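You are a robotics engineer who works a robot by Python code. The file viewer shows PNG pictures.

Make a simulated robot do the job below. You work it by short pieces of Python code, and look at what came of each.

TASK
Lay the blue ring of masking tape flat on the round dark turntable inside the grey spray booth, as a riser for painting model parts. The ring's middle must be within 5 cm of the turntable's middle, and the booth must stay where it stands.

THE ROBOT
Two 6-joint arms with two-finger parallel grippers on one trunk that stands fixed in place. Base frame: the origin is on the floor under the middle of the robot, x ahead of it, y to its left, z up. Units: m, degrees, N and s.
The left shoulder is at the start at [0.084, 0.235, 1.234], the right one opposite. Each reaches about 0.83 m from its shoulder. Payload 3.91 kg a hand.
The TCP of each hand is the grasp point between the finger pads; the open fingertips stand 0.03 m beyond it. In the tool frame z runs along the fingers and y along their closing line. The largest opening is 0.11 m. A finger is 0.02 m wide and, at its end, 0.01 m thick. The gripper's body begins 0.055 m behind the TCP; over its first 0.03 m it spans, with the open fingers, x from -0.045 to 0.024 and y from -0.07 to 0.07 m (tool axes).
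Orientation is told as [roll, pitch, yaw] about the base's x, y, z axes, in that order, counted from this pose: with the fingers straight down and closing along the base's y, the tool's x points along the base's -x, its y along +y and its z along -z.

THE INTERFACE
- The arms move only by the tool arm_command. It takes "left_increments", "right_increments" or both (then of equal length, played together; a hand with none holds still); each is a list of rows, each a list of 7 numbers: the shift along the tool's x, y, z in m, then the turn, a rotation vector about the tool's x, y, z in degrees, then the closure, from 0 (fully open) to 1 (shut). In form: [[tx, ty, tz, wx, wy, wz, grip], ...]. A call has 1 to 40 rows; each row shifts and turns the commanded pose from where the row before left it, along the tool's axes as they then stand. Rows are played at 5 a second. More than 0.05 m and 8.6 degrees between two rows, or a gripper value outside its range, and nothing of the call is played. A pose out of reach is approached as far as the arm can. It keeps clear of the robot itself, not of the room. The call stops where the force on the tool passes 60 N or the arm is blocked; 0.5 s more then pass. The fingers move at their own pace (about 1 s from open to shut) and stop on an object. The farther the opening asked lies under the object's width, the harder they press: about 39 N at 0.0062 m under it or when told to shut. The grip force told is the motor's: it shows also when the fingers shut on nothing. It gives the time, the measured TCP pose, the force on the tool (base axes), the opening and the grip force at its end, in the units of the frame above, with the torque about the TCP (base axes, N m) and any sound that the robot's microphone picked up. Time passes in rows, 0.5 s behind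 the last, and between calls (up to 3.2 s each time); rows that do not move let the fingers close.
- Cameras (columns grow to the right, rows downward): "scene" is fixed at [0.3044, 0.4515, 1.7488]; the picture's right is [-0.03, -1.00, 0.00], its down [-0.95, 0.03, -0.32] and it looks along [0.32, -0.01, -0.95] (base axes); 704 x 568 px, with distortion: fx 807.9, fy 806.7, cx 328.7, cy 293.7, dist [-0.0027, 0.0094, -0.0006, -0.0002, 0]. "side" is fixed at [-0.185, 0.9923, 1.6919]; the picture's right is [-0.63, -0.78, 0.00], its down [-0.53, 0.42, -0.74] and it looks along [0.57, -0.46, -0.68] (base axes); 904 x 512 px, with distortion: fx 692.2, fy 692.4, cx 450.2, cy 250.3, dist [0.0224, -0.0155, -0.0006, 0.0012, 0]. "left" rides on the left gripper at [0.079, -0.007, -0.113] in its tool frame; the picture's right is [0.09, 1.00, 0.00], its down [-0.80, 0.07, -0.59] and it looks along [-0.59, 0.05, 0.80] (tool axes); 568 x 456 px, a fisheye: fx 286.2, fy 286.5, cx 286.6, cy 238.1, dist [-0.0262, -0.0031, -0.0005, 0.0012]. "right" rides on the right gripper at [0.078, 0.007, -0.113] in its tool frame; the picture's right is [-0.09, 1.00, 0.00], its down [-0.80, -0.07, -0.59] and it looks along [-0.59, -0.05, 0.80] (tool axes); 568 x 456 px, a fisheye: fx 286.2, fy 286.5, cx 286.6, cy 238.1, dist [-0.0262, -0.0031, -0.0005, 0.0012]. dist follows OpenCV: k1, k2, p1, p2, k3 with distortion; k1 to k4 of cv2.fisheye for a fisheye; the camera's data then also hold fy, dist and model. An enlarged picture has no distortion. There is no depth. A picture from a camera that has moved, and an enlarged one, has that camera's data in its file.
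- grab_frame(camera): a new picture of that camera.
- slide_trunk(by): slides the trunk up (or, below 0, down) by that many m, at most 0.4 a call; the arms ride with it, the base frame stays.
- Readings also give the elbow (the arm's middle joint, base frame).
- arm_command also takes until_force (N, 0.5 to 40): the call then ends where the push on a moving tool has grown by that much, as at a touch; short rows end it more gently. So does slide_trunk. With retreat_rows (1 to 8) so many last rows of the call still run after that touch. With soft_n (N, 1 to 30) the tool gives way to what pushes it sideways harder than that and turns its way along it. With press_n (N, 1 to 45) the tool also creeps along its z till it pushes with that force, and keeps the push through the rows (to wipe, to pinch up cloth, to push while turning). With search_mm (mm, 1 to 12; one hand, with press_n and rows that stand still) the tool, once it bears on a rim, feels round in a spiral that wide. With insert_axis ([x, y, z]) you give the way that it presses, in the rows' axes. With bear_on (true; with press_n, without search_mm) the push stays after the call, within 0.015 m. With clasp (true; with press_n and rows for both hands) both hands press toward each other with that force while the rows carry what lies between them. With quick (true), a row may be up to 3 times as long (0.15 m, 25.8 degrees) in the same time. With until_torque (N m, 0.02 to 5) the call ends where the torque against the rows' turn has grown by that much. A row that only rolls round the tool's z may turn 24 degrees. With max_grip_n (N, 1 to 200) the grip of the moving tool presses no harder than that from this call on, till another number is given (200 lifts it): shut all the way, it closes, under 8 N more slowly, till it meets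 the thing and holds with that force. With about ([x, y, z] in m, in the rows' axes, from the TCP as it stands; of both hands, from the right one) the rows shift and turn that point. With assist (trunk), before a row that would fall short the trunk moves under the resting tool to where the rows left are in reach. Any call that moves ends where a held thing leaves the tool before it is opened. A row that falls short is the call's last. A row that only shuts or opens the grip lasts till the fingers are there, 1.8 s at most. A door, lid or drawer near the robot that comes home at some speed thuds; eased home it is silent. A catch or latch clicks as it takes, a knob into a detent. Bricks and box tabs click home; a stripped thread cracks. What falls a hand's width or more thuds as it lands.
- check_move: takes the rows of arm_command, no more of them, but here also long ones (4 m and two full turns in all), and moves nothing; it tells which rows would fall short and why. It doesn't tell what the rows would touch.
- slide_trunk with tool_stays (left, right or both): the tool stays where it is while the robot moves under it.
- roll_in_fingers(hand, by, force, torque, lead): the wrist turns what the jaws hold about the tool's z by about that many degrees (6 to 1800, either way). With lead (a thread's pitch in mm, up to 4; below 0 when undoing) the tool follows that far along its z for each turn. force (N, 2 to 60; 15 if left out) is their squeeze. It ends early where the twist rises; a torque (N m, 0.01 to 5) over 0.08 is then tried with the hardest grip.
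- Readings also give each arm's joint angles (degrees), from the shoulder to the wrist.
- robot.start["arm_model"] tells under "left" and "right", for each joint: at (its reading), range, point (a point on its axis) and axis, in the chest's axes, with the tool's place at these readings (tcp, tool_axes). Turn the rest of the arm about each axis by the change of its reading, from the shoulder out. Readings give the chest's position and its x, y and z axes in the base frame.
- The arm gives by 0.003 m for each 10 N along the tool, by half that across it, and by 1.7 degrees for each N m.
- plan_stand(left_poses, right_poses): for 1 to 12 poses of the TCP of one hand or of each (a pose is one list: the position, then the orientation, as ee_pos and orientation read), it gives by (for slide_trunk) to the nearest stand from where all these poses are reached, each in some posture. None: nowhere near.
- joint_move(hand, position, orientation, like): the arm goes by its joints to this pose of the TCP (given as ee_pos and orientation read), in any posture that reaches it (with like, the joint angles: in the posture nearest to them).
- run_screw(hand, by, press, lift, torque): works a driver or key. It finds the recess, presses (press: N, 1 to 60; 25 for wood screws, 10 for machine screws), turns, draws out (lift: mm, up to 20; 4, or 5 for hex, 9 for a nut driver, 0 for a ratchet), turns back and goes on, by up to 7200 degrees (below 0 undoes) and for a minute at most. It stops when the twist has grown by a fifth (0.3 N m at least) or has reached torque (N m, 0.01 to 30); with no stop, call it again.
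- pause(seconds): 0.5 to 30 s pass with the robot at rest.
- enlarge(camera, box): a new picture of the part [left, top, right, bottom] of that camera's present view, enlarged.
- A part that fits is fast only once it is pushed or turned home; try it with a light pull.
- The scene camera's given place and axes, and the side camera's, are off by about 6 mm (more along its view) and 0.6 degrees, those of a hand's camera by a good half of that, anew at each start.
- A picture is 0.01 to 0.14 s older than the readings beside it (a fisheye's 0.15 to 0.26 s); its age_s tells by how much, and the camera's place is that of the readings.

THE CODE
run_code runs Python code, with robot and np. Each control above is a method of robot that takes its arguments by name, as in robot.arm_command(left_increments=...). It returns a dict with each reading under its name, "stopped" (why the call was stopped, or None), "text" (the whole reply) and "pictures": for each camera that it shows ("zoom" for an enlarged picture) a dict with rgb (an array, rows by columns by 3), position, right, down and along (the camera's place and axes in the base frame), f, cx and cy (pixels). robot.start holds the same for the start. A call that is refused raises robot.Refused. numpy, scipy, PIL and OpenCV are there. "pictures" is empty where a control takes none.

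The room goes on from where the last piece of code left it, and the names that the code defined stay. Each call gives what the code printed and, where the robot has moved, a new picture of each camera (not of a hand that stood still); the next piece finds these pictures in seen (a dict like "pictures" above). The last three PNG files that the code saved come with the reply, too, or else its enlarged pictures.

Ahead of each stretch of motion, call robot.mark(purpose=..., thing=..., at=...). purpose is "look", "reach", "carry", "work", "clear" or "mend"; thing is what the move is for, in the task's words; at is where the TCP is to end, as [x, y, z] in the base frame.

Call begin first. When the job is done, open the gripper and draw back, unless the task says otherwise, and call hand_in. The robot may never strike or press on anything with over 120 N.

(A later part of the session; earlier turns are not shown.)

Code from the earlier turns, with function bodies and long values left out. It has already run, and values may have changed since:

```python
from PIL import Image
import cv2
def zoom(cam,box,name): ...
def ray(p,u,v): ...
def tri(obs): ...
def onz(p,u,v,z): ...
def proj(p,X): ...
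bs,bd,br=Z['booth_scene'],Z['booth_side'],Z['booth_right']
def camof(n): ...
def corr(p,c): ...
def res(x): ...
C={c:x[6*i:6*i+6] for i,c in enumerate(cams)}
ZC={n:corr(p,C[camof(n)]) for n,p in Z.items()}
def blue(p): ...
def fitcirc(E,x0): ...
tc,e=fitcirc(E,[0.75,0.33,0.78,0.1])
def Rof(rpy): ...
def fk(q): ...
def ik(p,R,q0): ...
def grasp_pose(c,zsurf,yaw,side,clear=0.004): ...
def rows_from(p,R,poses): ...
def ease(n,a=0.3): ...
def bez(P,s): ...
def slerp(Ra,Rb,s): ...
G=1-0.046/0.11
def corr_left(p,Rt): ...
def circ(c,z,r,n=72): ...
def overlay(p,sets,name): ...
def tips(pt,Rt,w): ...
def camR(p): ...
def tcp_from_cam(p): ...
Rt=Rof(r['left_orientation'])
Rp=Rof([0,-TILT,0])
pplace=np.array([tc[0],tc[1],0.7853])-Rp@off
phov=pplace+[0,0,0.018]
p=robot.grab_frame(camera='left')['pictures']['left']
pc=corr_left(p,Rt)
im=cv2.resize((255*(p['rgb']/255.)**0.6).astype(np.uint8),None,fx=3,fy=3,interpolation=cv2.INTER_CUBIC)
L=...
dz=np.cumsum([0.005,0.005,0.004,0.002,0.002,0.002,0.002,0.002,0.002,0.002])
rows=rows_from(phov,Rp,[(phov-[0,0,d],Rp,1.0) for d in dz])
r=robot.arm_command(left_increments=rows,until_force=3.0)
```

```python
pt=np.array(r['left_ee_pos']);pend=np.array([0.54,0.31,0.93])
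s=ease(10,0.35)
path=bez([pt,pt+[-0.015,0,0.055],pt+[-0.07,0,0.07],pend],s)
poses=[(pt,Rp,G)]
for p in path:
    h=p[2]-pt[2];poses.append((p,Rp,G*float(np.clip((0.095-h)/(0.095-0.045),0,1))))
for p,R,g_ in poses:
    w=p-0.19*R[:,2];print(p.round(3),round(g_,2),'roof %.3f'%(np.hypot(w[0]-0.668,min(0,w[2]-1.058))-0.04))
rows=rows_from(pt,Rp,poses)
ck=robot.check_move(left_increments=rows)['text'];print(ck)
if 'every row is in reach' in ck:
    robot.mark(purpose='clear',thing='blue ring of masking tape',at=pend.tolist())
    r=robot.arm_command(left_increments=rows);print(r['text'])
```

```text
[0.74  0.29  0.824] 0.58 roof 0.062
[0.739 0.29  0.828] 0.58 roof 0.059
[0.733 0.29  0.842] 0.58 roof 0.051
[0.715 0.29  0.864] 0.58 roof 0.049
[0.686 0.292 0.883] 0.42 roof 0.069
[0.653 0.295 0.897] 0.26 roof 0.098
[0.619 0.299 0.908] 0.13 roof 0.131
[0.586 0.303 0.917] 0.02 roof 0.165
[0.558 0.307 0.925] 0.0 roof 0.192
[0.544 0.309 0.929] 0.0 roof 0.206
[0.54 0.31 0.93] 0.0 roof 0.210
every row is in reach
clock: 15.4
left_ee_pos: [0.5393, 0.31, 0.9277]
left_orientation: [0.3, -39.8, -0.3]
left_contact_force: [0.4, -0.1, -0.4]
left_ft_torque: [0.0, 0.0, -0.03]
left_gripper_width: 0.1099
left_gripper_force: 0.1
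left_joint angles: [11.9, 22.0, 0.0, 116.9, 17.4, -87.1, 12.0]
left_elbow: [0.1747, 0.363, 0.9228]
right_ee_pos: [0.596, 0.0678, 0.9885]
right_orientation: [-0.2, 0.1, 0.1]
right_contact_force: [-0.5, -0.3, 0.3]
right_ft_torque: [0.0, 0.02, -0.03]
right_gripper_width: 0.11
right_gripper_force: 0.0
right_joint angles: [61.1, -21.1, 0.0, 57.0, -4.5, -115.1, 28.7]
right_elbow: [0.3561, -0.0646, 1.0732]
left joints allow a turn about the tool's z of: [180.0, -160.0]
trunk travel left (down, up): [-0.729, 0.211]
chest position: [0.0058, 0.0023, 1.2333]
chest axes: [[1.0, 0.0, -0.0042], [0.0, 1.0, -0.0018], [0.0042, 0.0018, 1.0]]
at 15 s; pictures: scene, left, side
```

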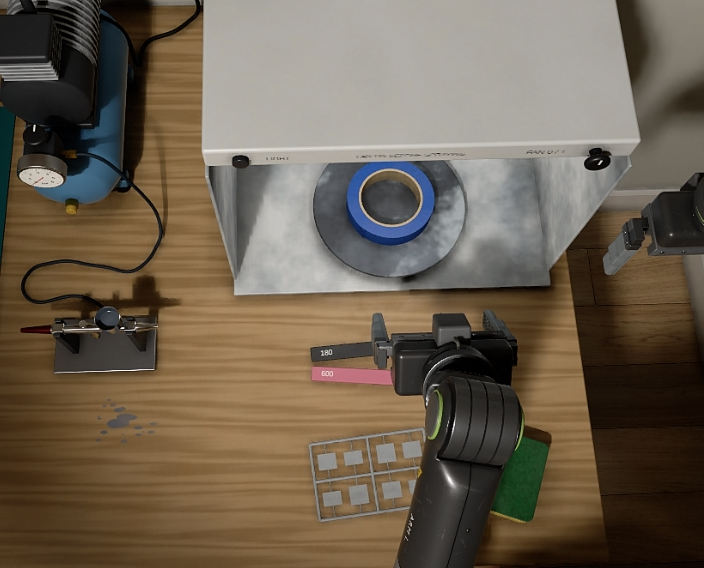

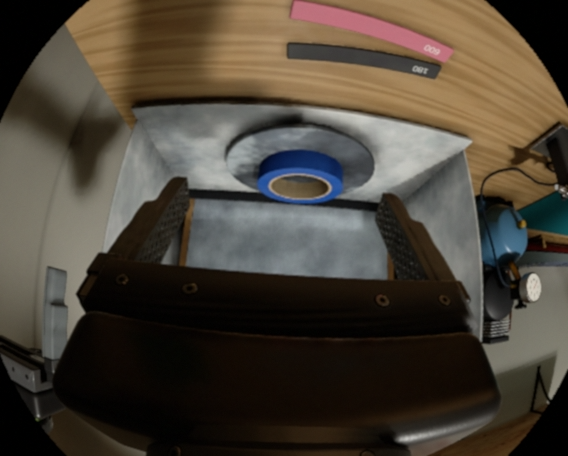

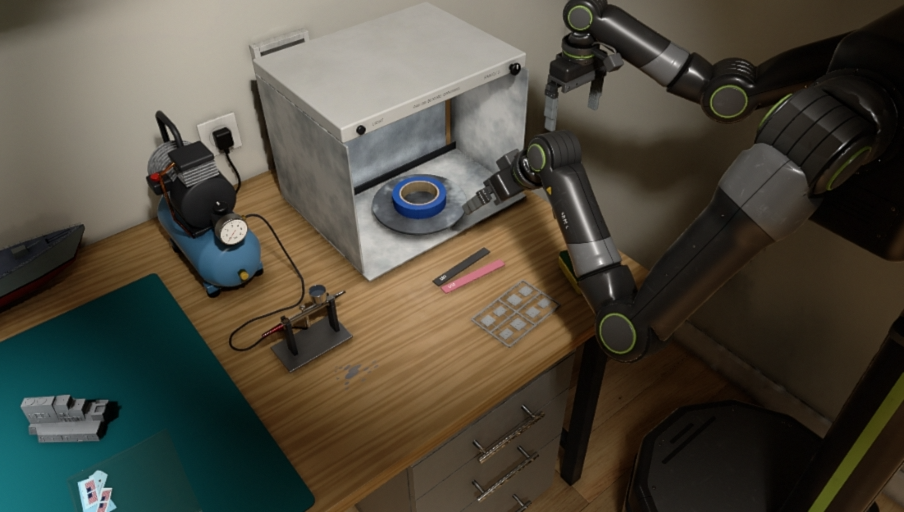

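```python
E2={}
for n,c,b in[('f_scene','scene',[300,140,480,300]),('f_side','side',[355,155,475,255])]:
    p=robot.enlarge(camera=c,box=b)['pictures']['zoom'];ZC[n]=corr(p,C[c])
    a=p['rgb'].astype(int);m=cv2.morphologyEx(((a[...,2]>a[...,0]+45)&(a[...,2]>a[...,1]+25)).astype(np.uint8),cv2.MORPH_OPEN,np.ones((3,3)))
    cs,h=cv2.findContours(m,cv2.RETR_CCOMP,cv2.CHAIN_APPROX_NONE);idx=np.argsort([-cv2.contourArea(c_) for c_ in cs]);E2[n]=cs[idx[1]][::8,0]
fc,e=fitcirc(E2,[0.75,0.33,0.81,0.04]);print('ring',fc,e,'offset',np.hypot(*(fc[:2]-tc[:2])),'top over turntable',fc[2]-tc[2])
for n in E2: overlay(ZC[n],[(circ(tc,tc[2],tc[3]),(0,255,0)),(circ(fc,fc[2],0.056),(255,255,0))],n)
b2=robot.enlarge(camera='scene',box=[180,100,660,320])['pictures']['zoom']['rgb']
for nm,(u,v) in {'light':(89,214),'fan':(612,212),'floorFL':(80,409),'roofFR':(670,185)}.items():
    m=cv2.matchTemplate(b2[v-30:v+30,u-30:u+30],bs['rgb'][v-20:v+20,u-20:u+20],cv2.TM_CCOEFF_NORMED);print(nm,np.array(cv2.minMaxLoc(m)[3])-10,m.max())
```

```text
ring [0.7515 0.3352 0.8125 0.0414] 0.00021 offset 0.0021633307652784016 top over turntable 0.02749999999999997
light [0 0] 0.999822
fan [0 0] 0.9997541
floorFL [0 0] 0.9993968
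roofFR [0 0] 0.999221
at 15 s; pictures: f_scene.png, f_side.png
```

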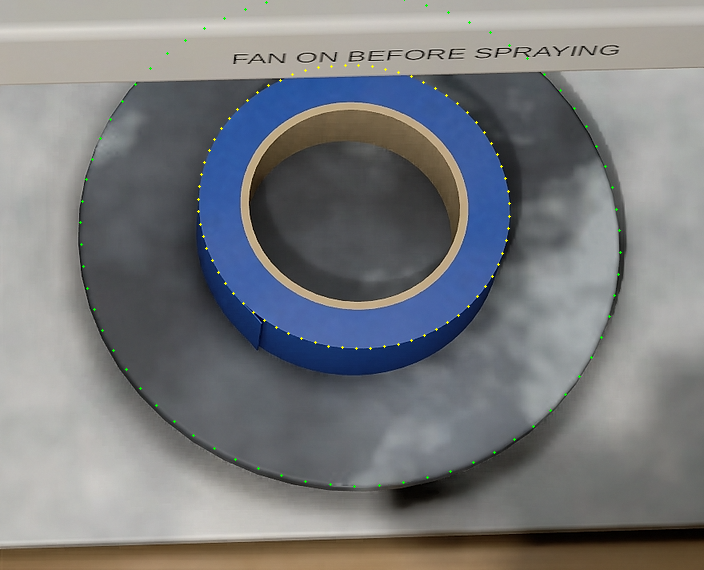

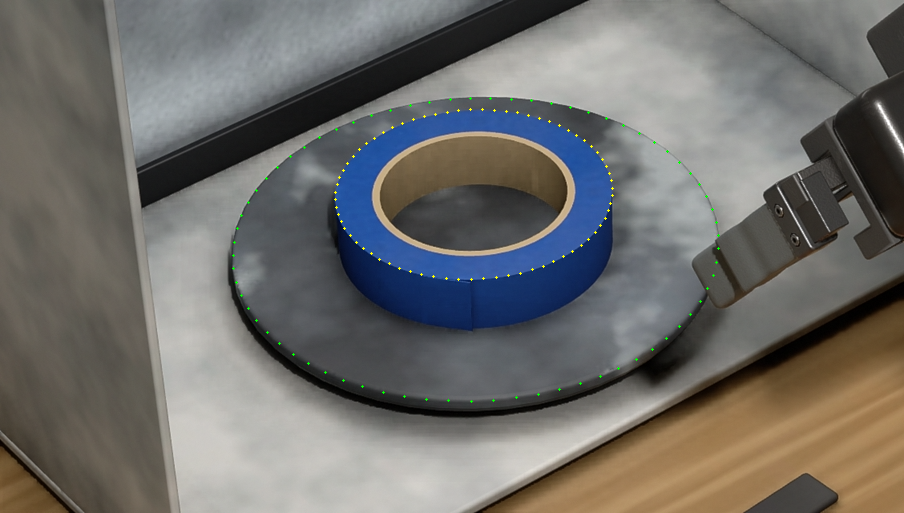

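Request:
hand_in()

```text
Handed in.
```

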